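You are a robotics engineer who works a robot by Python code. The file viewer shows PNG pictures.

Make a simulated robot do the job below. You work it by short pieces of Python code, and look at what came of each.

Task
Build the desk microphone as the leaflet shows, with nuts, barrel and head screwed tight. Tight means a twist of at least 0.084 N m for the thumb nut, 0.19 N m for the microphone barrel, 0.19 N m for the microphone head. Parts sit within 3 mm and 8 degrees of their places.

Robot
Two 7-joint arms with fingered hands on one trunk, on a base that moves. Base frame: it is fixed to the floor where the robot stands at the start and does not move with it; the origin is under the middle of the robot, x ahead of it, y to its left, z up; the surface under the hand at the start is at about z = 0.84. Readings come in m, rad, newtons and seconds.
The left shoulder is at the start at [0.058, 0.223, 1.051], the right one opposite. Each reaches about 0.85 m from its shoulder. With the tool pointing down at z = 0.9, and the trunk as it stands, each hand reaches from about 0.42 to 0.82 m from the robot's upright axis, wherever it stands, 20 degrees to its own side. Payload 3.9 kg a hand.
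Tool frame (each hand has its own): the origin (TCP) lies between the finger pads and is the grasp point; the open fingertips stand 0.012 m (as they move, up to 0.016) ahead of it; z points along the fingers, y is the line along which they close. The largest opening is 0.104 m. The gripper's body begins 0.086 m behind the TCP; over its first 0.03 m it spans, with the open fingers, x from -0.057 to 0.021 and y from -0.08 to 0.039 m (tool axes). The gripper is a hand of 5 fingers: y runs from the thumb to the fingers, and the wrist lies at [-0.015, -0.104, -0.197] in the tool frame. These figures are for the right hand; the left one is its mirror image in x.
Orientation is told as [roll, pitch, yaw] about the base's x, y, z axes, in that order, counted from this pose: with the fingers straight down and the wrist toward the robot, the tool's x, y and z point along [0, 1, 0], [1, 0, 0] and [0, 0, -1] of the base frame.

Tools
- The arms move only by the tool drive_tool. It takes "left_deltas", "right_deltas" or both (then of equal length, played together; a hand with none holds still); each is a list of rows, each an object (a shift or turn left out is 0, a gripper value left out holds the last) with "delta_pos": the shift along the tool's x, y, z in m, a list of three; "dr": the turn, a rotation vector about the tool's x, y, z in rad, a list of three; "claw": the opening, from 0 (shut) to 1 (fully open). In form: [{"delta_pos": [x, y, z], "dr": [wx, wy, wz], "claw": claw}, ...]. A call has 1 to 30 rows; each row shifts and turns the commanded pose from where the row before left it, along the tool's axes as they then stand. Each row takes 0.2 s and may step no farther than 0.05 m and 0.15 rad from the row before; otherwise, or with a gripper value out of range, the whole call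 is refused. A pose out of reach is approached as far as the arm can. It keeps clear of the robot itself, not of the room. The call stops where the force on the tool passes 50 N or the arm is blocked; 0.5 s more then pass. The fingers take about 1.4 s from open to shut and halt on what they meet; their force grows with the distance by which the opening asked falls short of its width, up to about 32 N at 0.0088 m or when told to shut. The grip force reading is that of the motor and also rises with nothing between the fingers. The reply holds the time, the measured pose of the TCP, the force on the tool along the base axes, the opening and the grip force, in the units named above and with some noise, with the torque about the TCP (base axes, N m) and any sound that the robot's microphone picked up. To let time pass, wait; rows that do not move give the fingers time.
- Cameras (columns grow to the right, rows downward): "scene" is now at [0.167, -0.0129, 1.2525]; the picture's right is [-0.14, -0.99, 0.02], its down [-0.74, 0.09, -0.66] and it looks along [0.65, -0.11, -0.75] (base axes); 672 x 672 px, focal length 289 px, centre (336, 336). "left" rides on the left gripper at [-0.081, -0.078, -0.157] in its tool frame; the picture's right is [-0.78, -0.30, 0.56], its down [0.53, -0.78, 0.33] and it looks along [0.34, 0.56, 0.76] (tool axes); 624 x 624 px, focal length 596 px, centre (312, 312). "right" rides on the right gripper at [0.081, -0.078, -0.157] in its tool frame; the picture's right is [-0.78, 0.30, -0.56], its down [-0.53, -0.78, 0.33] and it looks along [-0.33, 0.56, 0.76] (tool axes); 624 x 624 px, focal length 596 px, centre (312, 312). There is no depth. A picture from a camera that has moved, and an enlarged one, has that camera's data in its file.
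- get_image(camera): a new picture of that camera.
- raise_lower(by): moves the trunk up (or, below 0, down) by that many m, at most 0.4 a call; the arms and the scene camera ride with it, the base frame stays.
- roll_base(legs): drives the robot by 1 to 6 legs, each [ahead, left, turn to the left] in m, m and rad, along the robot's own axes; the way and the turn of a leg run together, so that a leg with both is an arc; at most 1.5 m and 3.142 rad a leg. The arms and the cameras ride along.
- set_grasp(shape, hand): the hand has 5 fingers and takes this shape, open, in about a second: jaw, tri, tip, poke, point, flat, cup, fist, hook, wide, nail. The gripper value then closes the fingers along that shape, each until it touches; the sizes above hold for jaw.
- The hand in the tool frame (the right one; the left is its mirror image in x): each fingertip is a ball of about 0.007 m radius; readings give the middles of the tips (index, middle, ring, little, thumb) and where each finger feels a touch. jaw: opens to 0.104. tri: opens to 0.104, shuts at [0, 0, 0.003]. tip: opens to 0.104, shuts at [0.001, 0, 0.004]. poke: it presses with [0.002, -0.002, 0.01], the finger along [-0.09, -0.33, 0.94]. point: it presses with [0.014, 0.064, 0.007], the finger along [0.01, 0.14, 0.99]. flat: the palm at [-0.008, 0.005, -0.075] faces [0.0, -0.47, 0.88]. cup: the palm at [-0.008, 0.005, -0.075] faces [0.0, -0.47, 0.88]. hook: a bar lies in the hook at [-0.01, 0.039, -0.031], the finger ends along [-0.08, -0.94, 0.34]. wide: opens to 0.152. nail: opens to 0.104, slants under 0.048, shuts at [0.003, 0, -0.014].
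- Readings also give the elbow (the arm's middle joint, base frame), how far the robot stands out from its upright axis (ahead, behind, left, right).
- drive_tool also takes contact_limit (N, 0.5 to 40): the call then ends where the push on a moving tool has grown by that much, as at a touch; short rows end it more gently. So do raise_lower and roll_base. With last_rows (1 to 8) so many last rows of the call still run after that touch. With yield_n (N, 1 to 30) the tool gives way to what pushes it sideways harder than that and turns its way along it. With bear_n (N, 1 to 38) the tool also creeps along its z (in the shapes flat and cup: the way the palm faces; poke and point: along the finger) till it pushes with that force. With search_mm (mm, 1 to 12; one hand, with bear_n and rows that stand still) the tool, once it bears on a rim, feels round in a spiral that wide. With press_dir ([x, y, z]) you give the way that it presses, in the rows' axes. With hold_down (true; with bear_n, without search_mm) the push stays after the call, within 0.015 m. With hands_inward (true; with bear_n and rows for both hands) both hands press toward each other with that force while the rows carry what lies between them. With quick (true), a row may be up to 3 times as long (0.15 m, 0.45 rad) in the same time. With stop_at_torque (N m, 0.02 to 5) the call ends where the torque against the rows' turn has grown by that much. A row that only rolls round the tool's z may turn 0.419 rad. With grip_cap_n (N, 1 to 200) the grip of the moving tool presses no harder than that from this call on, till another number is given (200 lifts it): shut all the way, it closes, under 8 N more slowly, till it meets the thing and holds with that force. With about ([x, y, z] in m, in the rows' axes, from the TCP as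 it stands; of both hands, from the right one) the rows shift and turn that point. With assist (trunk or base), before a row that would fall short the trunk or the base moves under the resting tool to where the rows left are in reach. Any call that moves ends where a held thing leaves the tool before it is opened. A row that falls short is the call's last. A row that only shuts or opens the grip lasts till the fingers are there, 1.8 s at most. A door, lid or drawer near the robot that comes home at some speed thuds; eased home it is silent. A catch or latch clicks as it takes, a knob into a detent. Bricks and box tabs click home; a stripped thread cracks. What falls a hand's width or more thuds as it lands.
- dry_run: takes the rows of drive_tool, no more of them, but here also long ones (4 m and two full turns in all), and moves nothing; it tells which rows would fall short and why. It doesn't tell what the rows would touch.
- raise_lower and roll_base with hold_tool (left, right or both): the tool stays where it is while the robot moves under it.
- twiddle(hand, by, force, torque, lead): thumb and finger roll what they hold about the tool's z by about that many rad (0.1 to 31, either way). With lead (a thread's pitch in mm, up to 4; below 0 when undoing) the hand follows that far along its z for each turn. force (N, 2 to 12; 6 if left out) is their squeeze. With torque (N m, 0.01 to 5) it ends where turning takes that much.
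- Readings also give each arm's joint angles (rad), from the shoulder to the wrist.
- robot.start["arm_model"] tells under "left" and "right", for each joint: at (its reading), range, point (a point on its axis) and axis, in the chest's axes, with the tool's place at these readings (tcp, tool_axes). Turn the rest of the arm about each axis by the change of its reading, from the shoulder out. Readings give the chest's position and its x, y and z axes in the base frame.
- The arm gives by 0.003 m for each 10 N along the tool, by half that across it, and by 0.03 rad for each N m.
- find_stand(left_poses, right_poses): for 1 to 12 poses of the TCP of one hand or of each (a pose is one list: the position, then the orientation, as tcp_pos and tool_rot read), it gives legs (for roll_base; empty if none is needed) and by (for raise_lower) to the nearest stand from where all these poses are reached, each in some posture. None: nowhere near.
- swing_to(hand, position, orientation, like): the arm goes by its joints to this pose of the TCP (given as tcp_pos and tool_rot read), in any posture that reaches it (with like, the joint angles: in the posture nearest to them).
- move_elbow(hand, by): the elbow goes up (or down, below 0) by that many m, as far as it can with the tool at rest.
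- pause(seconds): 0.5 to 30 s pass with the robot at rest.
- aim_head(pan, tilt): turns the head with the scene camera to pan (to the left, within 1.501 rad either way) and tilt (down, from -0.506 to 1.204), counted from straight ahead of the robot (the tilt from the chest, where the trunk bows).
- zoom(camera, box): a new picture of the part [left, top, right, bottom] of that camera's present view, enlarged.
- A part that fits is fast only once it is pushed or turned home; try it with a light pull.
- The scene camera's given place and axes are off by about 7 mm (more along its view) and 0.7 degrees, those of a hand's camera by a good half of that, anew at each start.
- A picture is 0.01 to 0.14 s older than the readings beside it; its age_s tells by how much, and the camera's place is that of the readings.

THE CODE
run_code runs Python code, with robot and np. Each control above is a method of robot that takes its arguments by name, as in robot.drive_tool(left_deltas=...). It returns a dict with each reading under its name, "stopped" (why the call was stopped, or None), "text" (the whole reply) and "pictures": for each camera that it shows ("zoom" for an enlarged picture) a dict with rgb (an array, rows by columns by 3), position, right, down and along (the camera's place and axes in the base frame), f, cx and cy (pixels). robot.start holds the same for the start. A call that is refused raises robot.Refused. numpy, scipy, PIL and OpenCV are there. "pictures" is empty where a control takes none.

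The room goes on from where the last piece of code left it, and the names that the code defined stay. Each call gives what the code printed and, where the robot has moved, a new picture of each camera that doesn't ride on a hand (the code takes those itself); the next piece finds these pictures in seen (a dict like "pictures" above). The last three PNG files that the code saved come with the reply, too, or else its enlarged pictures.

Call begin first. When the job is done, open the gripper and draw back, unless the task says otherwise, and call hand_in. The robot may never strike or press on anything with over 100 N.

Request:
begin()

```text
The code runs in /workdir/runs/start0.
time: 0.0
left_tcp_pos: [0.5128, 0.1957, 1.1432]
left_tool_rot: [-0.002, 0.0, 0.0]
left_contact_force: [0.1, 0.4, 1.0]
left_ft_torque: [0.02, 0.01, 0.01]
left_grip_width: 0.1037
left_finger_force: 0.0
left_shape: jaw
left_fingertips: [[-0.0059, 0.0577, 0.0035], [0.0105, 0.0585, 0.0038], [0.0281, 0.0598, 0.0], [0.0431, 0.057, -0.0185], [-0.0005, -0.0589, 0.0016]]
left_joint angles: [1.96, 0.628, -0.873, 1.663, 1.239, -2.012, 0.84]
left_elbow: [0.3232, 0.4016, 1.1239]
right_tcp_pos: [0.5265, -0.2394, 1.1194]
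right_tool_rot: [-0.001, 0.0, 0.0]
right_contact_force: [-0.2, -0.7, -0.7]
right_ft_torque: [0.03, 0.02, -0.01]
right_grip_width: 0.1037
right_finger_force: 0.1
right_shape: jaw
right_fingertips: [[0.0059, 0.0583, 0.0031], [-0.0117, 0.0592, 0.0041], [-0.0278, 0.0586, 0.0006], [-0.0434, 0.0569, -0.018], [-0.0002, -0.0585, 0.0019]]
right_joint angles: [1.899, 0.744, -0.878, 1.681, -1.904, 1.936, -2.391]
right_elbow: [0.3041, -0.4322, 1.1033]
trunk travel left (down, up): [-0.175, 0.216]
robot x, y, heading: [-0.0042, -0.0019, 0.001]
stands out: [0.602, 0.423, 0.484, 0.514]
chest position: [0.021, -0.0003, 1.057]
chest axes: [[0.9857, 0.0, -0.1688], [0.0, 1.0, 0.0002], [0.1688, -0.0002, 0.9857]]
head pan, tilt: [-0.138, 0.679]
at 0 s; pictures: scene
```

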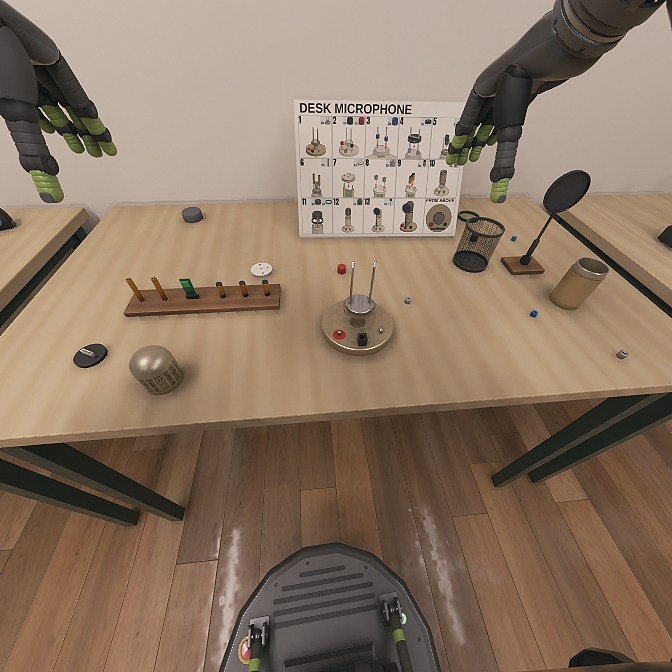

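```python
from PIL import Image
import os
print(robot.start.keys())
print(robot.start['arm_model'])
def save(p,name):
    Image.fromarray(np.asarray(p['rgb']).astype(np.uint8)).save(name)
r=robot.zoom(camera='scene',box=[290,90,470,245])
print(r['text'])
p=r['pictures']['zoom'];print({k:v for k,v in p.items() if k!='rgb'},p['rgb'].shape)
save(p,'a.png')
```

```text
dict_keys(['stopped', 'text', 'time', 'left_tcp_pos', 'left_tool_rot', 'left_contact_force', 'left_ft_torque', 'left_grip_width', 'left_finger_force', 'left_shape', 'left_fingertips', 'left_joint angles', 'left_elbow', 'right_tcp_pos', 'right_tool_rot', 'right_contact_force', 'right_ft_torque', 'right_grip_width', 'right_finger_force', 'right_shape', 'right_fingertips', 'right_joint angles', 'right_elbow', 'trunk travel left (down, up)', 'robot x, y, heading', 'stands out', 'chest position', 'chest axes', 'head pan, tilt', 'pictures', 'arm_model'])
{'left': {'at': [1.9607, 0.62919, -0.87354, 1.66347, 1.23831, -2.01254, 0.83898], 'range': [[-1.15192, 2.96706], [-0.40143, 2.56563], [-2.56563, 2.56563], [0.03491, 2.51327], [-2.86234, 2.86234], [-2.00713, 2.00713], [-3.00197, 3.00197]], 'point': [[0.0375, 0.1538, 0.0003], [0.0375, 0.2233, 0.0003], [0.111, 0.2811, 0.0306], [0.2857, 0.4037, 0.1168], [0.3108, 0.3493, 0.1954], [0.3316, 0.2112, 0.3464], [0.3718, 0.2112, 0.3087]], 'axis': [[0.0, -1.0, 0.0002], [-0.3822, 0.0002, 0.9241], [-0.7472, -0.5885, -0.3089], [0.6422, -0.5194, -0.5638], [-0.1015, 0.6714, -0.7341], [-0.5086, -0.6692, -0.5417], [-0.7295, 0.0008, 0.684]], 'slides': [False, False, False, False, False, False, False], 'tcp': [0.4683, 0.196, 0.1699], 'tool_axes': [[-0.0003, 1.0, -0.0015], [0.9853, 0.0006, 0.1709], [0.1709, -0.0014, -0.9853]]}, 'right': {'at': [1.89944, 0.74351, -0.87825, 1.6804, -1.90468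, 1.93609, -2.39093], 'range': [[-1.15192, 2.96706], [-0.40143, 2.56563], [-2.56563, 2.56563], [0.03491, 2.51327], [-2.86234, 2.86234], [-2.00713, 2.00713], [-3.00197, 3.00197]], 'point': [[0.0375, -0.1533, 0.0004], [0.0375, -0.2228, 0.0004], [0.1059, -0.2894, 0.0239], [0.2713, -0.4333, 0.0942], [0.3058, -0.3838, 0.1725], [0.3484, -0.2528, 0.3251], [0.3885, -0.2528, 0.2875]], 'axis': [[0.0, -1.0, 0.0002], [0.325, -0.0002, -0.9457], [0.6961, -0.6769, 0.2393], [-0.6589, -0.4698, 0.5875], [0.2074, 0.6372, 0.7422], [-0.4672, 0.7311, -0.4972], [0.7287, -0.0001, -0.6848]], 'slides': [False, False, False, False, False, False, False], 'tcp': [0.4849, -0.2378, 0.1485], 'tool_axes': [[-0.0001, 1.0, -0.0002], [0.9855, 0.0001, 0.1698], [0.1698, -0.0002, -0.9855]]}}
3.73 times; it has an f, cx and cy of its own
{'position': array([ 0.167 , -0.0129,  1.2525]), 'right': array([-0.1354, -0.9905,  0.023 ]), 'down': array([-0.745 ,  0.0865, -0.6615]), 'along': array([ 0.6532, -0.1067, -0.7496]), 'f': 1079.9, 'cx': 171.7, 'cy': 965.1, 'age_s': 0.021} (672, 672, 3)
at 0 s; pictures: a.png
```

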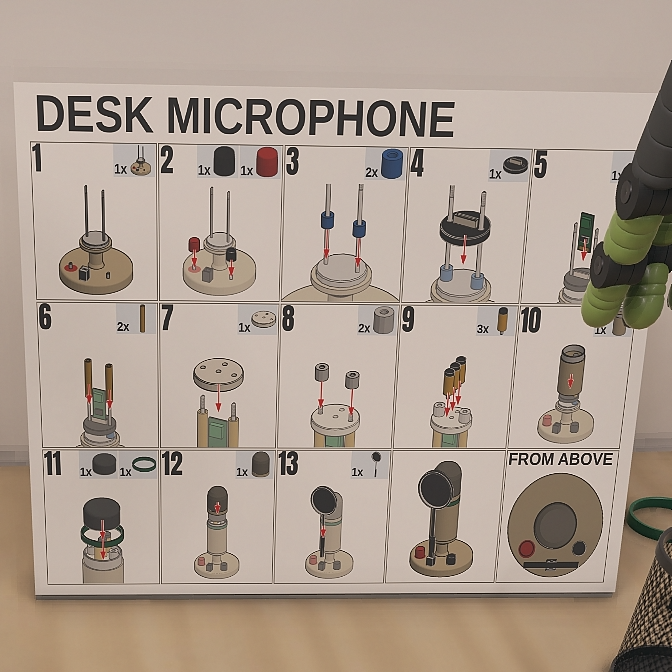

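```python
from scipy.spatial.transform import Rotation as Rot
import cv2, time
R0=np.array([[0,1,0],[1,0,0],[0,0,-1.]]).T
def Rof(rpy): return Rot.from_euler('xyz',rpy).as_matrix()@R0
def rpyof(R): return Rot.from_matrix(R@R0.T).as_euler('xyz')
S={'last':robot.start}
CMD={}
def upd(r):
    if 'left_tcp_pos' in r: S['last']=r
    return r
def pose(h,r=None):
    r=r or S['last']
    return np.array(r[h+'_tcp_pos']),Rof(r[h+'_tool_rot'])
for h in ['left','right']: CMD[h]=pose(h)
def brief(r,h):
    print(h,'t',r['time'],'stop',r['stopped'],'pos',r[h+'_tcp_pos'],'rot',r[h+'_tool_rot'],'F',r[h+'_contact_force'],'T',r[h+'_ft_torque'],'w',r[h+'_grip_width'],'gf',r[h+'_finger_force'])
r=upd(robot.drive_tool(right_deltas=[{'delta_pos':[-0.04,-0.01,-0.01]}]*3))
print(r['text'])
ims=[]
r=robot.zoom(camera='scene',box=[295,110,385,200]);save(r['pictures']['zoom'],'a.png')
r=robot.zoom(camera='scene',box=[380,110,470,200]);save(r['pictures']['zoom'],'b.png')
r=robot.zoom(camera='scene',box=[295,165,385,255]);save(r['pictures']['zoom'],'c.png')
```

```text
time: 1.8
left_tcp_pos: [0.5139, 0.1955, 1.1442]
left_tool_rot: [-0.001, 0.001, 0.0]
left_contact_force: [-0.3, -0.6, 0.5]
left_ft_torque: [0.01, -0.03, 0.01]
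left_grip_width: 0.104
left_finger_force: 0.0
left_shape: jaw
left_fingertips: [[-0.0059, 0.0577, 0.0035], [0.0105, 0.0585, 0.0038], [0.0281, 0.0598, 0.0], [0.0431, 0.057, -0.0185], [-0.0005, -0.0589, 0.0016]]
left_joint angles: [1.953, 0.63, -0.874, 1.663, 1.236, -2.009, 0.838]
left_elbow: [0.3232, 0.4016, 1.1239]
right_tcp_pos: [0.4942, -0.3592, 1.1523]
right_tool_rot: [0.001, 0.0, 0.0]
right_contact_force: [-0.8, 0.6, 0.0]
right_ft_torque: [0.05, 0.02, 0.04]
right_grip_width: 0.1037
right_finger_force: 0.1
right_shape: jaw
right_fingertips: [[0.0059, 0.0583, 0.0031], [-0.0117, 0.0592, 0.0041], [-0.0278, 0.0586, 0.0006], [-0.0434, 0.0569, -0.018], [-0.0002, -0.0585, 0.0019]]
right_joint angles: [2.115, 1.038, -1.072, 1.593, -1.703, 1.84, -2.637]
right_elbow: [0.2224, -0.4969, 1.1299]
right joints allow a turn about the tool's z of: [1.745, -0.349]
trunk travel left (down, up): [-0.175, 0.216]
robot x, y, heading: [-0.0042, -0.0019, 0.001]
stands out: [0.59, 0.423, 0.483, 0.571]
chest position: [0.0196, -0.001, 1.0589]
chest axes: [[0.9861, 0.0001, -0.166], [0.0001, 1.0, 0.0007], [0.166, -0.0007, 0.9861]]
head pan, tilt: [-0.138, 0.679]
at 2 s; pictures: scene, a.png, b.png, c.png
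```

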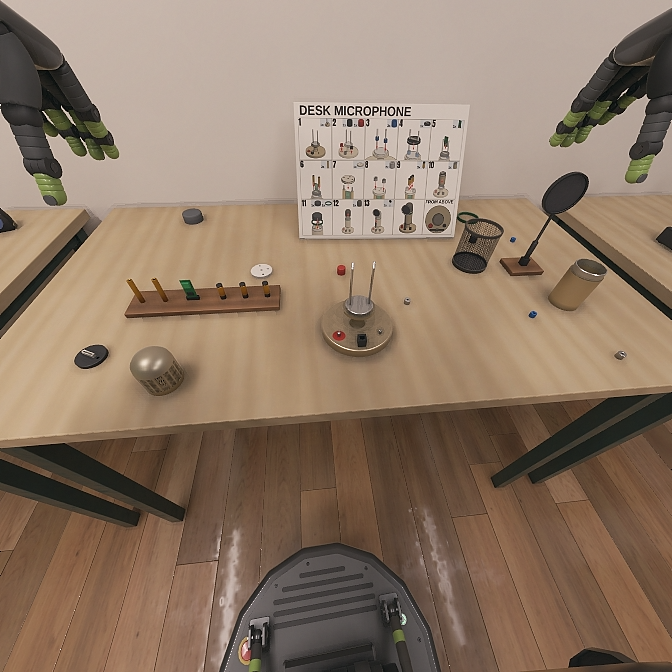

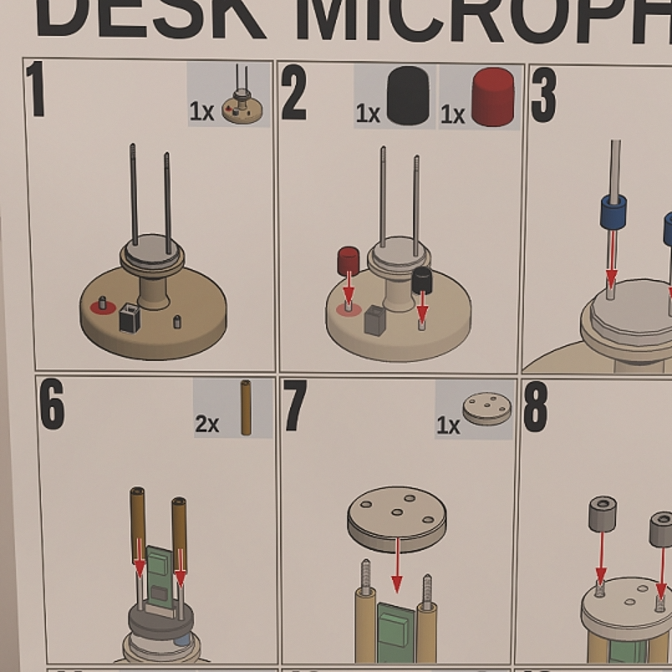

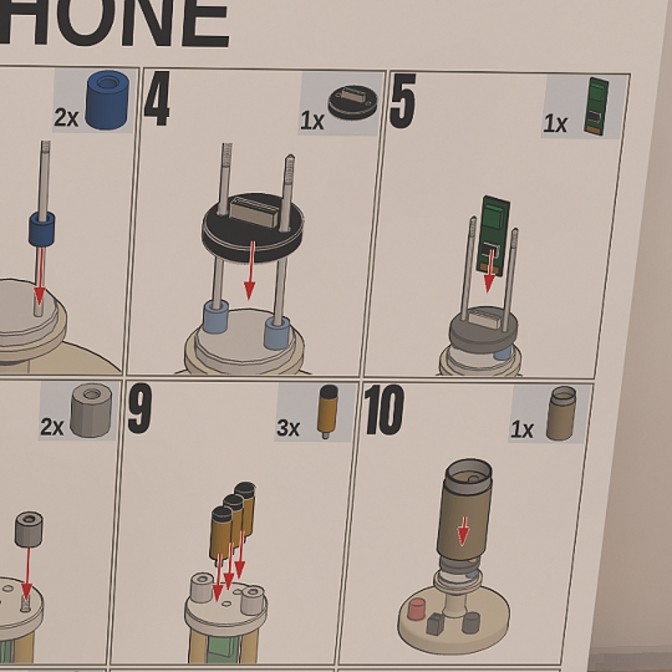

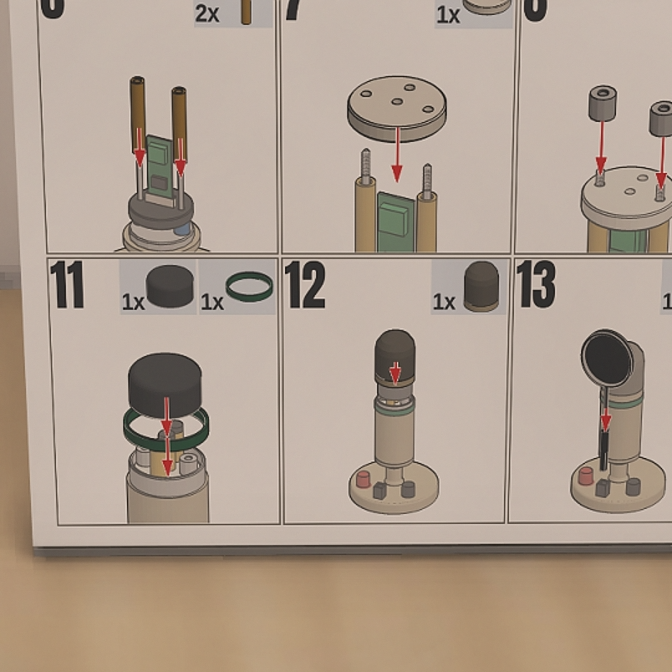

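```python
def zoom(cam,box,name=None):
    r=robot.zoom(camera=cam,box=[int(b) for b in box]);p=r['pictures']['zoom']
    if name: save(p,name)
    return p
zoom('scene',[360,165,470,275],'a.png')
zoom('scene',[300,245,420,365],'b.png')
zoom('scene',[60,190,300,430],'c.png')
```

```text
at 2 s; pictures: a.png, b.png, c.png
```

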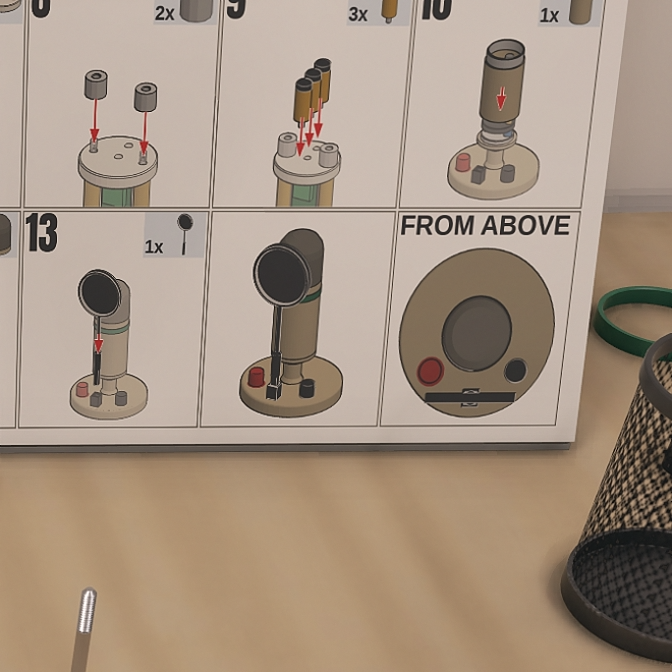

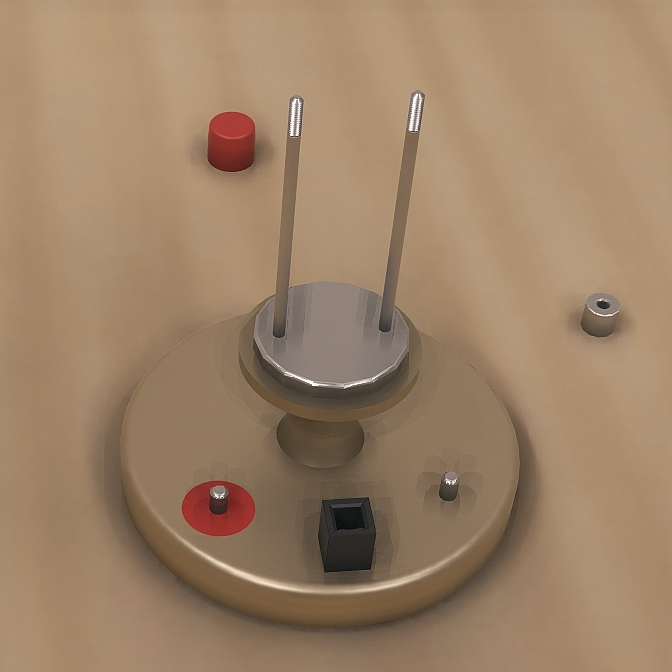

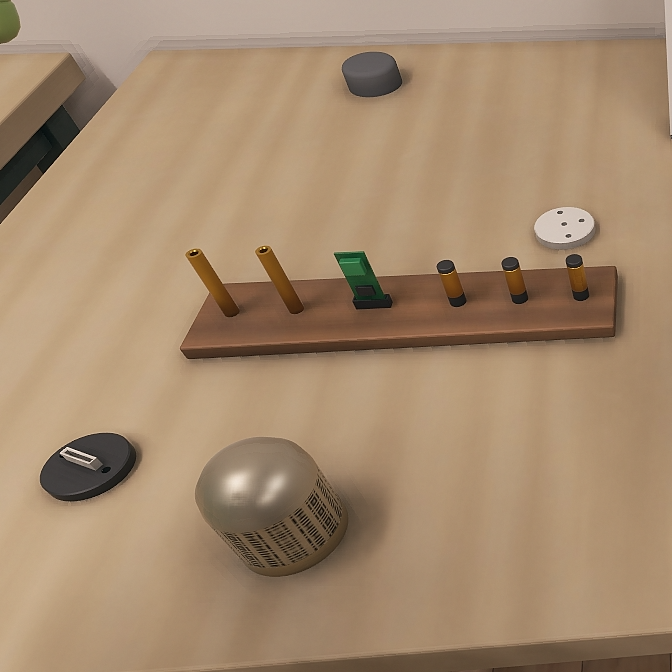

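```python
zoom('scene',[440,160,660,380],'a.png')
zoom('scene',[170,230,290,350],'b.png')
zoom('scene',[65,290,195,420],'c.png')
```

```text
at 2 s; pictures: a.png, b.png, c.png
```

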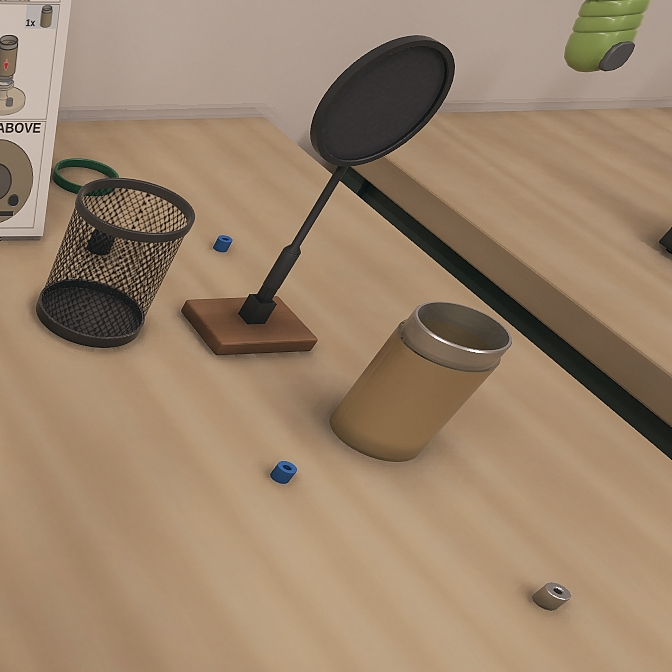

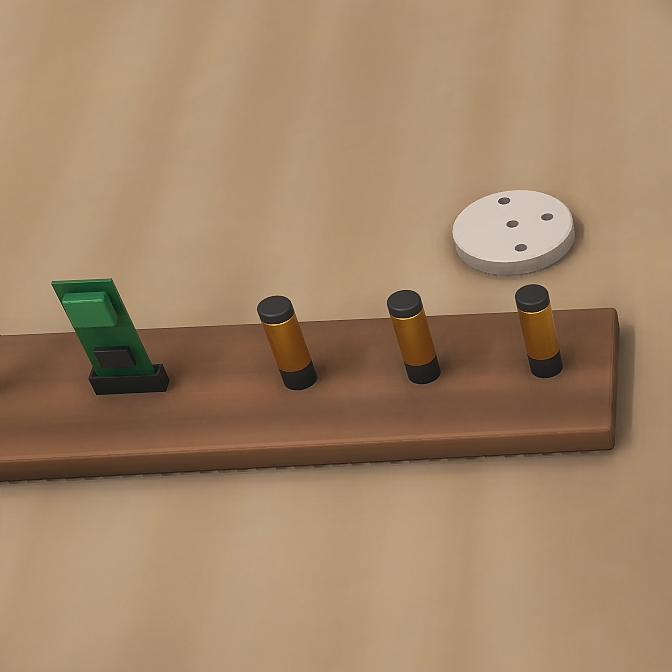

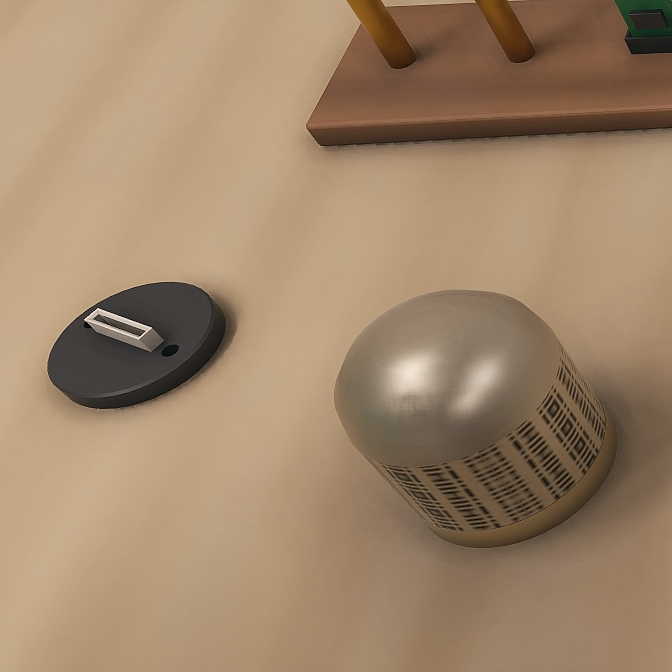

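```python
def ray(p,u,v):
    d=p['along']+p['right']*(u-p['cx'])/p['f']+p['down']*(v-p['cy'])/p['f']
    return np.array(p['position']),d/np.linalg.norm(d)
def onz(p,u,v,z):
    o,d=ray(p,u,v);return o+d*(z-o[2])/d[2]
def proj(p,X):
    d=np.asarray(X)-p['position']
    zz=d@p['along']
    return np.stack([p['cx']+p['f']*(d@p['right'])/zz,p['cy']+p['f']*(d@p['down'])/zz],-1)
p=seen['scene']
for n,(u,v,z) in dict(stand=(357,327,0.855),red=(341,270,.847),nut1=(407,301,.845),nut2=(620,355,.845),blue1=(533,314,.845),blue2=(513,239,.845),black=(473,239,.847),ring=(467,217,.843),cup=(470,262,.84),pop=(524,265,.86),barrel=(565,297,.84),white=(261,270,.845),foam=(192,216,.85),disc=(91,356,.845),head=(161,380,.84),t1=(142,301,.85),t2=(165,299,.85),pcb=(193,296,.85),c1=(223,296,.85),c2=(245,295,.85),c3=(267,294,.85),leafL=(300,238,.84),leafR=(455,237,.84),edgeL=(0,442,.84),edgeR=(672,391,.84),backL=(100,205,.84),backR=(525,195,.84)).items():
    print(n,np.round(onz(p,u,v,z),3))
zoom('scene',[325,155,395,205],'a.png')
zoom('scene',[385,155,435,205],'b.png')
zoom('scene',[295,195,345,245],'c.png')
```

```text
stand [ 0.534 -0.113  0.855]
red [ 0.728 -0.112  0.847]
nut1 [ 0.606 -0.236  0.845]
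nut2 [ 0.417 -0.585  0.845]
blue1 [ 0.537 -0.486  0.845]
blue2 [ 0.823 -0.607  0.845]
black [ 0.831 -0.492  0.847]
ring [ 0.962 -0.537  0.843]
cup [ 0.737 -0.442  0.84 ]
pop [ 0.684 -0.547  0.86 ]
barrel [ 0.585 -0.597  0.84 ]
white [0.75  0.075 0.845]
foam [1.028 0.28  0.85 ]
disc [0.528 0.359 0.845]
head [0.466 0.23  0.84 ]
t1 [0.661 0.311 0.85 ]
t2 [0.662 0.267 0.85 ]
pcb [0.666 0.212 0.85 ]
c1 [0.659 0.15  0.85 ]
c2 [0.657 0.105 0.85 ]
c3 [0.656 0.059 0.85 ]
leafL [ 0.894 -0.023  0.84 ]
leafR [ 0.857 -0.454  0.84 ]
edgeL [0.386 0.425 0.84 ]
edgeR [ 0.34 -0.62  0.84]
backL [1.148 0.577 0.84 ]
backR [ 1.105 -0.819  0.84 ]
at 2 s; pictures: a.png, b.png, c.png
```

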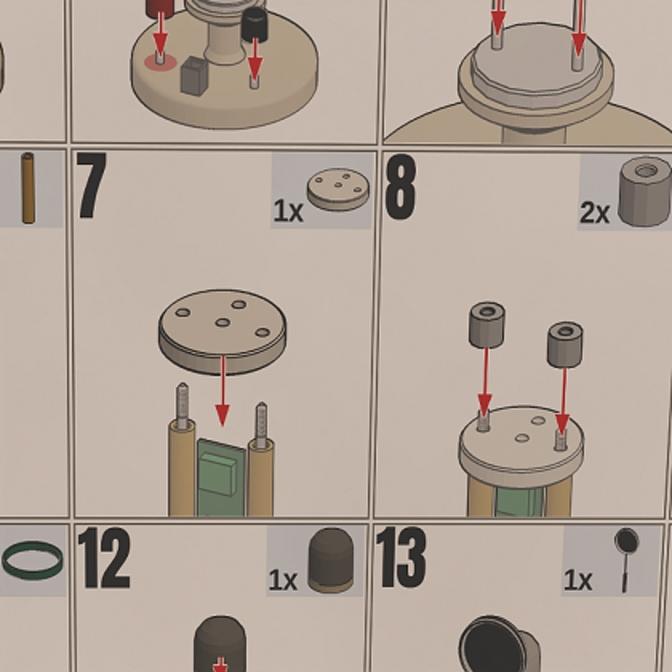

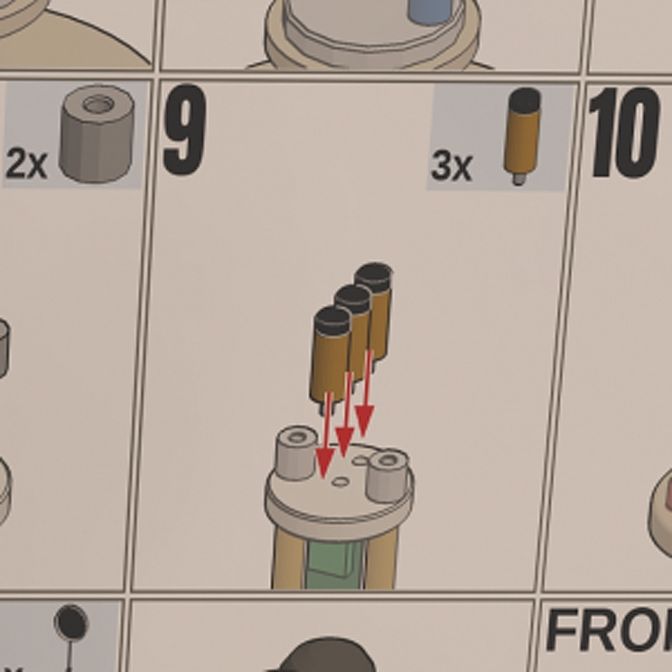

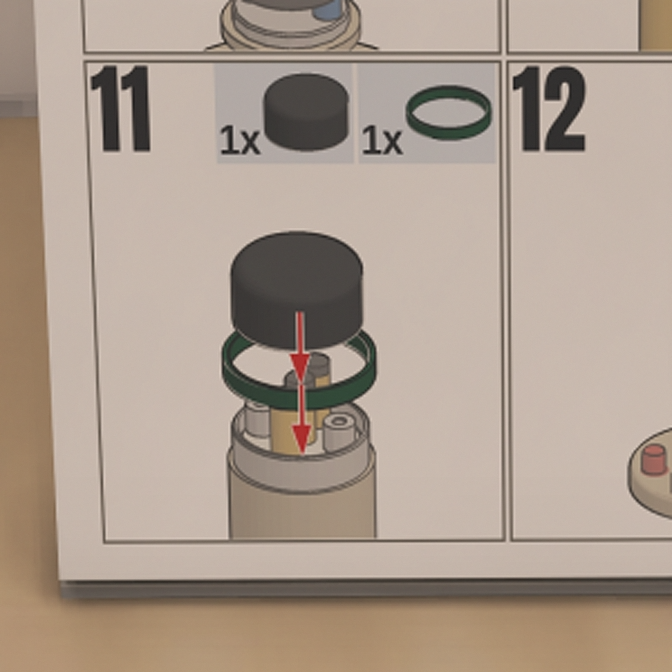

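```python
def rows_to(p0,Ra,p1,Rb,step=0.04,ang=0.12,n=None):
    rv=Rot.from_matrix(Ra.T@Rb).as_rotvec()
    d=np.asarray(p1,float)-p0
    if n is None: n=int(max(1,np.ceil(np.linalg.norm(d)/step-1e-9),np.ceil(np.linalg.norm(rv)/ang-1e-9)))
    rows=[];R=Ra.copy();dR=Rot.from_rotvec(rv/n).as_matrix()
    for i in range(n):
        rows.append({'delta_pos':[float(x) for x in R.T@d/n],'dr':[float(x) for x in rv/n]})
        R=R@dR
    return rows
def drive(h,rows,**kw):
    return upd(robot.drive_tool(**{h+'_deltas':rows},**kw))
def goto(h,pos=None,rpy=None,R=None,step=0.04,ang=0.12,claw=None,quiet=False,**kw):
    p0,Ra=pose(h)
    p1=p0 if pos is None else np.array(pos,float)
    Rb=R if R is not None else (Ra if rpy is None else Rof(rpy))
    rows=rows_to(p0,Ra,p1,Rb,step,ang)
    if claw is not None: rows[0]['claw']=claw
    while rows:
        r=drive(h,rows[:30],**kw);rows=rows[30:]
        if r['stopped']: break
    if not quiet: brief(r,h)
    return r
def dry(h,pos,rpy=None,R=None):
    p0,Ra=pose(h);Rb=R if R is not None else Rof(rpy)
    rows=rows_to(p0,Ra,pos,Rb,n=1)
    r=robot.dry_run(**{h+'_deltas':rows});return r['text']
def img(cam,name=None):
    r=robot.get_image(camera=cam);p=r['pictures'][cam]
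    if name: save(p,name)
    return p
r=robot.get_image(camera='left');print(r.keys(),r['text'])
pl=img('left','a.png');pr=img('right','b.png')
print({k:v for k,v in pl.items() if k!='rgb'})
print({k:v for k,v in pr.items() if k!='rgb'})
```

```text
dict_keys(['stopped', 'text', 'taken', 'pictures']) taken
{'position': array([0.4346, 0.1131, 1.2997]), 'right': array([-0.2971, -0.776 , -0.5564]), 'down': array([-0.777 ,  0.5352, -0.3315]), 'along': array([ 0.5551,  0.3338, -0.7619]), 'f': 596.3, 'cx': 312.0, 'cy': 312.0, 'age_s': 0.038}
{'position': array([ 0.4176, -0.2781,  1.3084]), 'right': array([ 0.2973, -0.7764,  0.5558]), 'down': array([-0.7769, -0.535 , -0.3319]), 'along': array([ 0.555 , -0.3331, -0.7623]), 'f': 596.3, 'cx': 312.0, 'cy': 312.0, 'age_s': 0.021}
at 2 s; pictures: a.png, b.png
```

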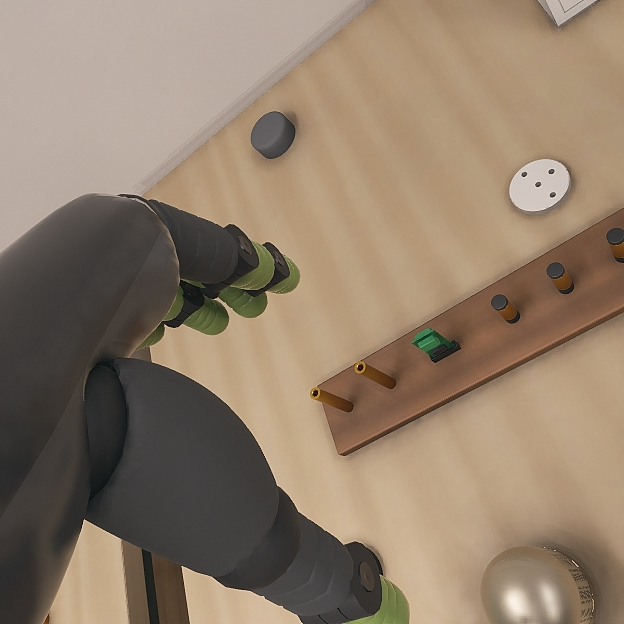

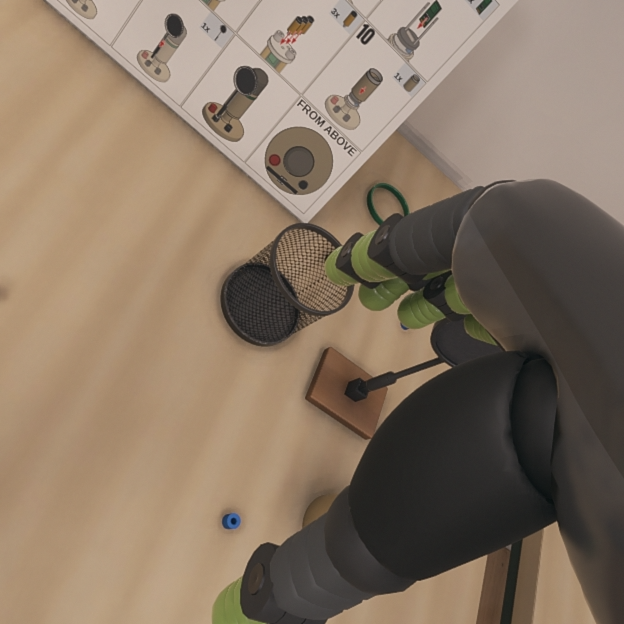

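```python
zoom('left',[490,135,594,239],'a.png')
zoom('right',[230,0,334,104],'b.png')
zoom('right',[190,50,370,230],'c.png')
```

```text
at 2 s; pictures: a.png, b.png, c.png
```

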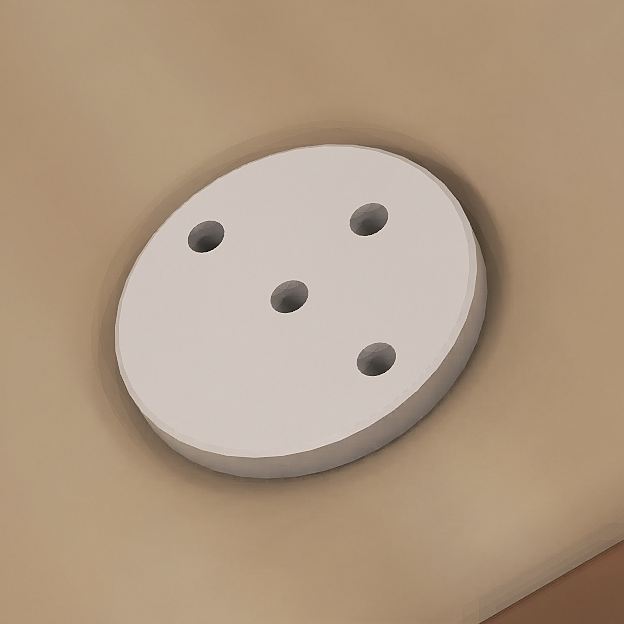

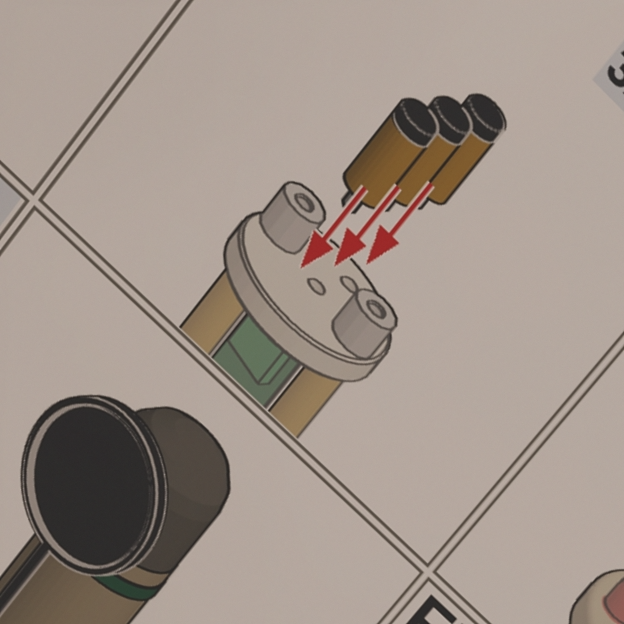

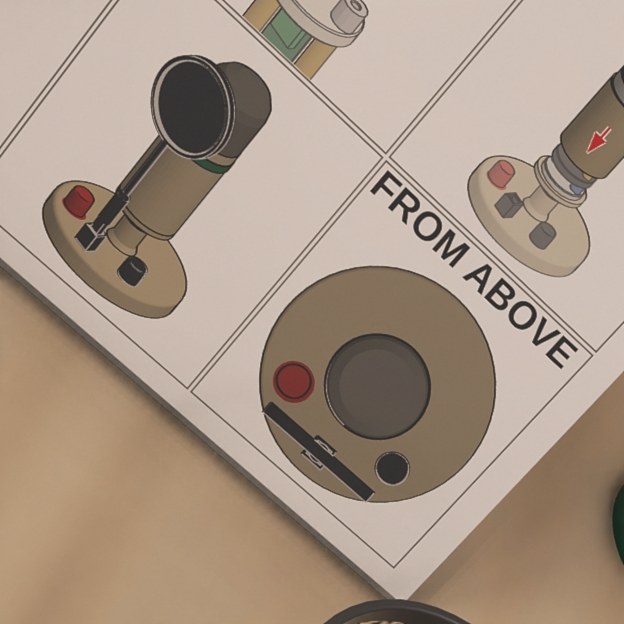

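```python
P=[];C=[]
for i in range(6):
    r=upd(robot.pause(seconds=0.5))
    P.append(list(r['right_tcp_pos'])+list(r['right_tool_rot'])+list(r['right_contact_force']))
    p=img('right');C.append(list(p['position'])+list(p['along']))
print(np.array(P));print(np.array(C))
print(r['text'])
r=upd(robot.set_grasp(shape='tip',hand='right'));print(r['right_fingertips'],r['right_grip_width'])
r=upd(robot.set_grasp(shape='nail',hand='left'));print(r['left_fingertips'],r['left_grip_width'])
for c in [0.4,0.25,0.12,0.0]:
    r=upd(robot.drive_tool(left_deltas=[{'claw':c}],right_deltas=[{'claw':c}]))
    print(c,'R',r['right_fingertips'],r['right_grip_width'],r['right_finger_force'])
    print(c,'L',r['left_fingertips'],r['left_grip_width'],r['left_finger_force'])
    if c==0.12:
        img('left','a.png');img('right','b.png')
print(r['text'])
```

```text
[[ 4.946e-01 -3.589e-01  1.152e+00  1.000e-03  0.000e+00  0.000e+00
   6.000e-01 -6.000e-01  0.000e+00]
 [ 4.946e-01 -3.589e-01  1.152e+00  1.000e-03  0.000e+00  0.000e+00
   2.000e-01 -4.000e-01 -6.000e-01]
 [ 4.946e-01 -3.589e-01  1.152e+00  1.000e-03  0.000e+00  0.000e+00
  -9.000e-01  2.000e-01 -2.000e-01]
 [ 4.946e-01 -3.589e-01  1.152e+00  1.000e-03  0.000e+00  0.000e+00
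  -3.000e-01 -2.000e-01  5.000e-01]
 [ 4.946e-01 -3.589e-01  1.152e+00  1.000e-03  0.000e+00  0.000e+00
   1.100e+00 -1.000e+00 -1.000e-01]
 [ 4.946e-01 -3.589e-01  1.152e+00  1.000e-03  0.000e+00  0.000e+00
  -1.300e+00  3.000e-01  4.000e-01]]
[[ 0.418  -0.2778  1.3081  0.5548 -0.3332 -0.7624]
 [ 0.418  -0.2778  1.3081  0.5547 -0.3331 -0.7625]
 [ 0.418  -0.2778  1.3081  0.5547 -0.3331 -0.7625]
 [ 0.418  -0.2778  1.3081  0.5547 -0.3331 -0.7625]
 [ 0.418  -0.2778  1.3081  0.5547 -0.3331 -0.7625]
 [ 0.418  -0.2778  1.3081  0.5547 -0.3331 -0.7625]]
time: 4.9
left_tcp_pos: [0.514, 0.1954, 1.1442]
left_tool_rot: [-0.001, 0.001, 0.0]
left_contact_force: [0.5, -0.3, -0.4]
left_mean force: [-0.23, -0.38, 0.01]
left_ft_torque: [0.0, 0.01, 0.0]
left_grip_width: 0.104
left_finger_force: 0.1
left_shape: jaw
left_fingertips: [[-0.0059, 0.0577, 0.0035], [0.0105, 0.0585, 0.0038], [0.0281, 0.0598, 0.0], [0.0431, 0.057, -0.0185], [-0.0005, -0.0589, 0.0016]]
left_joint angles: [1.953, 0.63, -0.874, 1.663, 1.236, -2.009, 0.838]
left_elbow: [0.3232, 0.4016, 1.1239]
right_tcp_pos: [0.4946, -0.3589, 1.152]
right_tool_rot: [0.001, 0.0, 0.0]
right_contact_force: [-1.3, 0.3, 0.4]
right_mean force: [0.15, -0.29, 0.27]
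right_ft_torque: [-0.05, 0.03, -0.01]
right_grip_width: 0.1037
right_finger_force: 0.1
right_shape: jaw
right_fingertips: [[0.0059, 0.0583, 0.0031], [-0.0117, 0.0592, 0.0041], [-0.0278, 0.0586, 0.0006], [-0.0434, 0.0569, -0.018], [-0.0002, -0.0585, 0.0019]]
right_joint angles: [2.115, 1.037, -1.072, 1.593, -1.703, 1.84, -2.637]
right_elbow: [0.2224, -0.4969, 1.1299]
trunk travel left (down, up): [-0.175, 0.216]
robot x, y, heading: [-0.0042, -0.0019, 0.001]
stands out: [0.59, 0.423, 0.483, 0.571]
chest position: [0.0197, -0.0011, 1.0589]
chest axes: [[0.9861, 0.0001, -0.166], [0.0, 1.0, 0.0007], [0.166, -0.0007, 0.9861]]
head pan, tilt: [-0.138, 0.679]
[[-0.0007, 0.0571, 0.0018], [-0.0087, -0.0033, -0.043], [-0.0249, -0.0069, -0.0519], [-0.0368, -0.0085, -0.0553], [-0.0002, -0.0585, 0.0019]] 0.0978
[[-0.0007, 0.0578, 0.0034], [0.0088, -0.0025, -0.045], [0.0252, -0.007, -0.0528], [0.0369, -0.0088, -0.0561], [-0.0005, -0.0589, 0.0016]] 0.0985
0.4 R [[0.0001, 0.0265, 0.0043], [-0.0096, -0.0041, -0.0475], [-0.0251, -0.0068, -0.055], [-0.0359, -0.0081, -0.0621], [0.0004, -0.0291, 0.0034]] 0.0392 0.0
0.4 L [[-0.001, 0.0282, -0.0142], [0.0084, -0.0033, -0.0465], [0.0244, -0.008, -0.0551], [0.0357, -0.0077, -0.0609], [-0.0014, -0.0282, -0.014]] 0.0424 0.1
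0.25 R [[0.0003, 0.0208, 0.0043], [-0.0096, -0.0041, -0.0475], [-0.0251, -0.0068, -0.055], [-0.0359, -0.008, -0.0623], [-0.0005, -0.0201, 0.0033]] 0.0246 0.1
0.25 L [[-0.0021, 0.0197, -0.0144], [0.0082, -0.0041, -0.0474], [0.0244, -0.008, -0.0551], [0.0376, -0.0081, -0.0612], [-0.0026, -0.0207, -0.0158]] 0.0267 0.1
0.12 R [[0.0008, 0.0124, 0.0036], [-0.0096, -0.0041, -0.0475], [-0.025, -0.007, -0.0557], [-0.0349, -0.0083, -0.0613], [0.0005, -0.0132, 0.0028]] 0.0124 0.0
0.12 L [[-0.0033, 0.0141, -0.0136], [0.0082, -0.0041, -0.0474], [0.0244, -0.008, -0.0551], [0.0363, -0.0077, -0.0621], [-0.0033, -0.0134, -0.0149]] 0.0125 0.0
0.0 R [[0.0015, 0.0039, 0.0046], [-0.0087, -0.0029, -0.0512], [-0.0246, -0.0063, -0.0599], [-0.0356, -0.0084, -0.065], [-0.0049, -0.0011, 0.0008]] 0.0 32.5
0.0 L [[-0.005, 0.0032, -0.0137], [0.009, -0.0046, -0.0496], [0.0245, -0.0065, -0.0563], [0.0351, -0.0079, -0.0626], [-0.0023, -0.0064, -0.0145]] 0.0 31.8
time: 13.6
left_tcp_pos: [0.5117, 0.1953, 1.145]
left_tool_rot: [-0.001, 0.001, 0.0]
left_contact_force: [0.5, 0.7, 1.0]
left_mean force: [-0.02, -0.04, 0.17]
left_ft_torque: [-0.03, 0.0, 0.0]
left_grip_width: 0.0
left_finger_force: 31.8
left_shape: nail
left_fingertips: [[-0.005, 0.0032, -0.0137], [0.009, -0.0046, -0.0496], [0.0245, -0.0065, -0.0563], [0.0351, -0.0079, -0.0626], [-0.0023, -0.0064, -0.0145]]
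left_joint angles: [1.955, 0.632, -0.873, 1.665, 1.239, -2.012, 0.838]
left_elbow: [0.3182, 0.4058, 1.1248]
right_tcp_pos: [0.4946, -0.3589, 1.152]
right_tool_rot: [0.001, 0.0, 0.0]
right_contact_force: [0.3, 0.1, -0.1]
right_mean force: [0.19, -0.15, -0.08]
right_ft_torque: [-0.06, -0.01, 0.01]
right_grip_width: 0.0
right_finger_force: 32.5
right_shape: tip
right_fingertips: [[0.0015, 0.0039, 0.0046], [-0.0087, -0.0029, -0.0512], [-0.0246, -0.0063, -0.0599], [-0.0356, -0.0084, -0.065], [-0.0049, -0.0011, 0.0008]]
right_joint angles: [2.115, 1.037, -1.072, 1.593, -1.703, 1.84, -2.637]
right_elbow: [0.2224, -0.4969, 1.1299]
left joints allow a turn about the tool's z of: [1.92, -1.745]
right joints allow a turn about the tool's z of: [1.745, -0.349]
trunk travel left (down, up): [-0.175, 0.216]
robot x, y, heading: [-0.0042, -0.0019, 0.001]
stands out: [0.561, 0.423, 0.484, 0.571]
chest position: [0.0197, -0.0011, 1.0589]
chest axes: [[0.9861, 0.0001, -0.166], [0.0, 1.0, 0.0007], [0.166, -0.0007, 0.9861]]
head pan, tilt: [-0.138, 0.679]
at 14 s; pictures: scene, a.png, b.png
```

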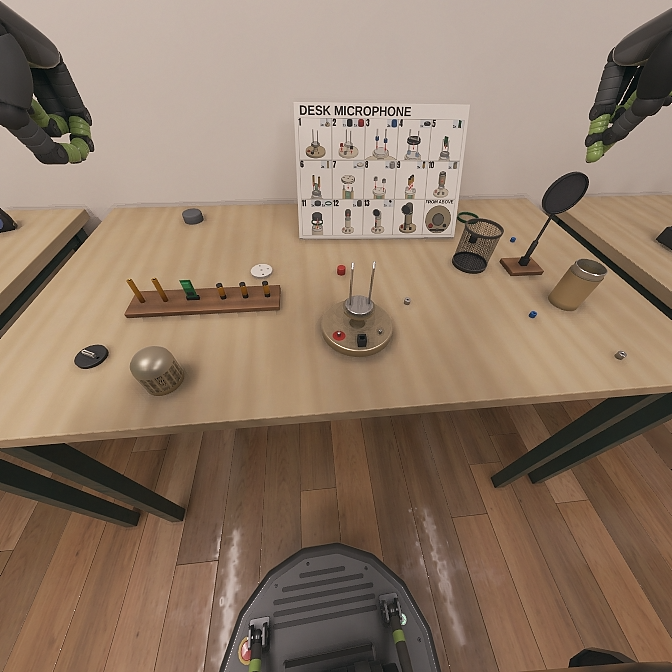

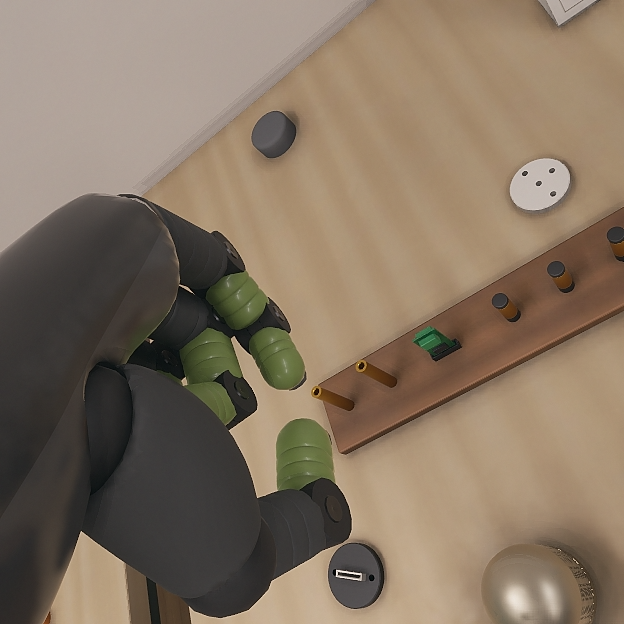

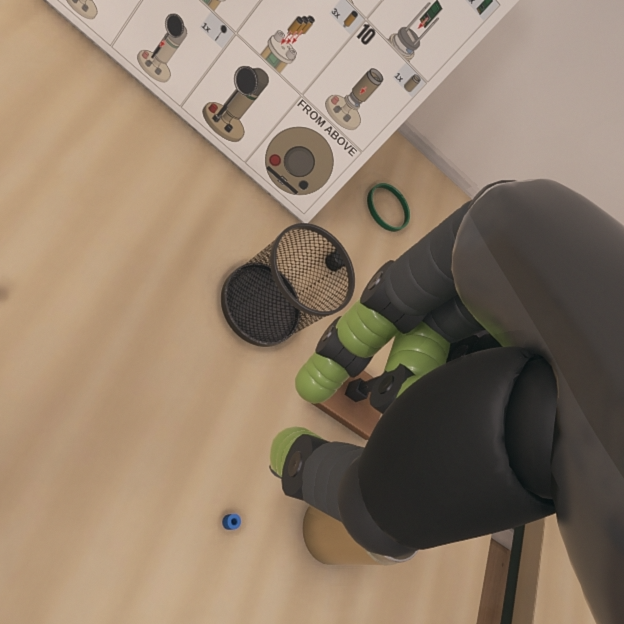

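```python
r=upd(robot.set_grasp(shape='tip',hand='left'))
r=upd(robot.drive_tool(left_deltas=[{'claw':0.15}],right_deltas=[{'claw':0.15}]))
# nominal camera in the tool frame
CAMT={}
for h in ['left','right']:
    p=img(h);t,R=pose(h)
    CAMT[h]=(R.T@(p['position']-t),R.T@np.stack([p['right'],p['down'],p['along']],1))
    print(CAMT[h])
def camof(h,t,R):
    c,Rc=CAMT[h];M=R@Rc
    return dict(position=t+R@c,right=M[:,0],down=M[:,1],along=M[:,2],f=596.3,cx=312.,cy=312.)
rng=np.random.default_rng(1)
LC=np.array([0.895,-0.24,0.94])
cands={}
for h,sg in [('right',1),('left',-1)]:
    out=[]
    while len(out)<300:
        if h=='right':
            pos=np.array([rng.uniform(.48,.68),rng.uniform(-.42,-.08),rng.uniform(1.10,1.2)])
            rpy=np.array([rng.uniform(-.4,.4),rng.uniform(-.6,.2),rng.uniform(-.3,1.2)])
        else:
            pos=np.array([rng.uniform(.48,.68),rng.uniform(-.1,.12),rng.uniform(1.10,1.2)])
            rpy=np.array([rng.uniform(-.4,.4),rng.uniform(-.6,.2),rng.uniform(-1.6,-.4)])
        uv=proj(camof(h,pos,Rof(rpy)),LC)
        u=uv[0] if h=='right' else 624-uv[0]
        if 130<u<260 and 140<uv[1]<330: out.append((pos,rpy))
    # spread
    sel=[0]
    Rs=[Rot.from_matrix(Rof(o[1])) for o in out]
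    for k in range(9):
        d=[min((Rs[i].inv()*Rs[j]).magnitude() for j in sel) for i in range(len(out))]
        sel.append(int(np.argmax(d)))
    cands[h]=[out[i] for i in sel]
    for pos,rpy in cands[h]:
        print(h,pos.round(3),rpy.round(2),dry(h,pos,rpy)[:200].replace('\n',' | '))
```

```text
(array([-0.08095658, -0.07745666, -0.15654174]), array([[-0.77654362,  0.53363221,  0.33506168],
       [-0.29514415, -0.77786791,  0.55496212],
       [ 0.55677224,  0.33194457,  0.76151074]]))
(array([ 0.08125606, -0.0766    , -0.15601882]), array([[-0.77574391, -0.53543123, -0.33386233],
       [ 0.2976    , -0.777     ,  0.5548    ],
       [-0.55647602,  0.33096473,  0.76216652]]))
right [ 0.646 -0.281  1.155] [-0.38  0.    0.51] right hand would fall short: row 1 (row 1: joint 7 at its end (1 is at the shoulder); short by 0.065 m and 0.227 rad; another posture of the arm reaches the last pose; with assist the robot looks for 
right [ 0.499 -0.294  1.16 ] [ 0.4  -0.19 -0.3 ] every row is in reach | right fingertips at the last pose, as now bent (base frame): [[0.515, -0.295, 1.158], [0.482, -0.316, 1.197], [0.473, -0.331, 1.197], [0.468, -0.343, 1.2], [0.485, -0.288, 1.153]
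right [ 0.546 -0.102  1.117] [-0.37 -0.53 -0.14] every row is in reach | right fingertips at the last pose, as now bent (base frame): [[0.562, -0.104, 1.12], [0.522, -0.089, 1.155], [0.51, -0.099, 1.164], [0.503, -0.106, 1.173], [0.534, -0.1, 1.105]]
right [ 0.585 -0.416  1.138] [ 0.18 -0.41  0.4 ] right hand would fall short: row 1 (row 1: joint 7 at its end (1 is at the shoulder); short by 0.046 m and 0.262 rad; another posture of the arm reaches the last pose; with assist the robot looks for 
right [ 0.654 -0.187  1.18 ] [-0.1   0.13 -0.22] every row is in reach | right fingertips at the last pose, as now bent (base frame): [[0.669, -0.188, 1.172], [0.657, -0.191, 1.226], [0.651, -0.205, 1.236], [0.649, -0.215, 1.244], [0.639, -0.183, 1.17
right [ 0.505 -0.406  1.121] [-0.34 -0.43  0.79] right hand would fall short: row 1 (row 1: joint 7 at its end (1 is at the shoulder); short by 0.031 m and 0.454 rad; another posture of the arm reaches the last pose; with assist the robot looks for 
right [ 0.667 -0.414  1.171] [0.26 0.06 0.34] right hand would fall short: row 1 (row 1: joint 7 at its end (1 is at the shoulder); short by 0.101 m and 0.227 rad; no clear posture reaches the last pose from here; it does with the base 0.1 m ahea
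right [ 0.485 -0.171  1.112] [-0.24 -0.51  0.28] every row is in reach | right fingertips at the last pose, as now bent (base frame): [[0.5, -0.166, 1.114], [0.46, -0.175, 1.151], [0.455, -0.191, 1.159], [0.452, -0.201, 1.167], [0.474, -0.175, 1.1]]
right [ 0.52  -0.203  1.183] [-0.37 -0.14  0.07] every row is in reach | right fingertips at the last pose, as now bent (base frame): [[0.535, -0.201, 1.18], [0.51, -0.194, 1.228], [0.505, -0.206, 1.24], [0.503, -0.214, 1.251], [0.505, -0.204, 1.177]]
right [ 0.659 -0.314  1.18 ] [ 0.34  0.19 -0.08] right hand would fall short: row 1 (row 1: joint 7 at its end (1 is at the shoulder); short by 0.009 m and 0.017 rad; the last pose is in reach with the trunk moved by 0.05 m; with assist the robot lo
left [ 0.661 -0.06   1.139] [-0.16 -0.14 -0.58] every row is in reach | left fingertips at the last pose, as now bent (base frame): [[0.671, -0.068, 1.138], [0.663, -0.041, 1.184], [0.668, -0.024, 1.189], [0.673, -0.013, 1.193], [0.65, -0.053, 1.134]
left [0.639 0.032 1.158] [ 0.37 -0.22 -1.29] every row is in reach | left fingertips at the last pose, as now bent (base frame): [[0.644, 0.02, 1.158], [0.628, 0.043, 1.204], [0.637, 0.053, 1.216], [0.644, 0.058, 1.225], [0.637, 0.045, 1.152]]
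left [ 0.542 -0.099  1.114] [ 0.3  -0.56 -0.63] every row is in reach | left fingertips at the last pose, as now bent (base frame): [[0.552, -0.106, 1.117], [0.517, -0.087, 1.153], [0.516, -0.071, 1.162], [0.517, -0.06, 1.169], [0.535, -0.092, 1.104]
left [0.645 0.076 1.116] [ 0.03 -0.59 -0.96] every row is in reach | left fingertips at the last pose, as now bent (base frame): [[0.651, 0.066, 1.12], [0.634, 0.105, 1.154], [0.643, 0.121, 1.158], [0.649, 0.13, 1.163], [0.64, 0.085, 1.105]]
left [ 0.545 -0.022  1.188] [ 0.34 -0.08 -0.78] every row is in reach | left fingertips at the last pose, as now bent (base frame): [[0.555, -0.03, 1.186], [0.536, -0.022, 1.236], [0.541, -0.01, 1.249], [0.545, -0.003, 1.258], [0.537, -0.011, 1.184]]
left [0.557 0.109 1.125] [-0.34 -0.55 -0.51] every row is in reach | left fingertips at the last pose, as now bent (base frame): [[0.567, 0.102, 1.128], [0.549, 0.143, 1.159], [0.553, 0.161, 1.158], [0.558, 0.172, 1.16], [0.548, 0.114, 1.114]]
left [0.676 0.073 1.171] [ 0.02 -0.24 -0.94] every row is in reach | left fingertips at the last pose, as now bent (base frame): [[0.683, 0.063, 1.17], [0.674, 0.09, 1.217], [0.684, 0.104, 1.224], [0.691, 0.113, 1.23], [0.669, 0.084, 1.164]]
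left [0.614 0.119 1.156] [ 0.32 -0.41 -0.94] every row is in reach | left fingertips at the last pose, as now bent (base frame): [[0.622, 0.11, 1.158], [0.596, 0.134, 1.199], [0.601, 0.148, 1.209], [0.606, 0.157, 1.217], [0.608, 0.13, 1.148]]
left [ 0.51  -0.031  1.162] [ 0.05 -0.32 -0.45] every row is in reach | left fingertips at the last pose, as now bent (base frame): [[0.521, -0.037, 1.162], [0.497, -0.017, 1.206], [0.498, 0.0, 1.214], [0.5, 0.011, 1.219], [0.499, -0.025, 1.154]]
left [0.648 0.096 1.167] [ 0.22 -0.48 -1.29] every row is in reach | left fingertips at the last pose, as now bent (base frame): [[0.652, 0.085, 1.169], [0.64, 0.12, 1.208], [0.651, 0.133, 1.217], [0.659, 0.14, 1.223], [0.646, 0.107, 1.158]]
at 19 s; pictures: scene
```

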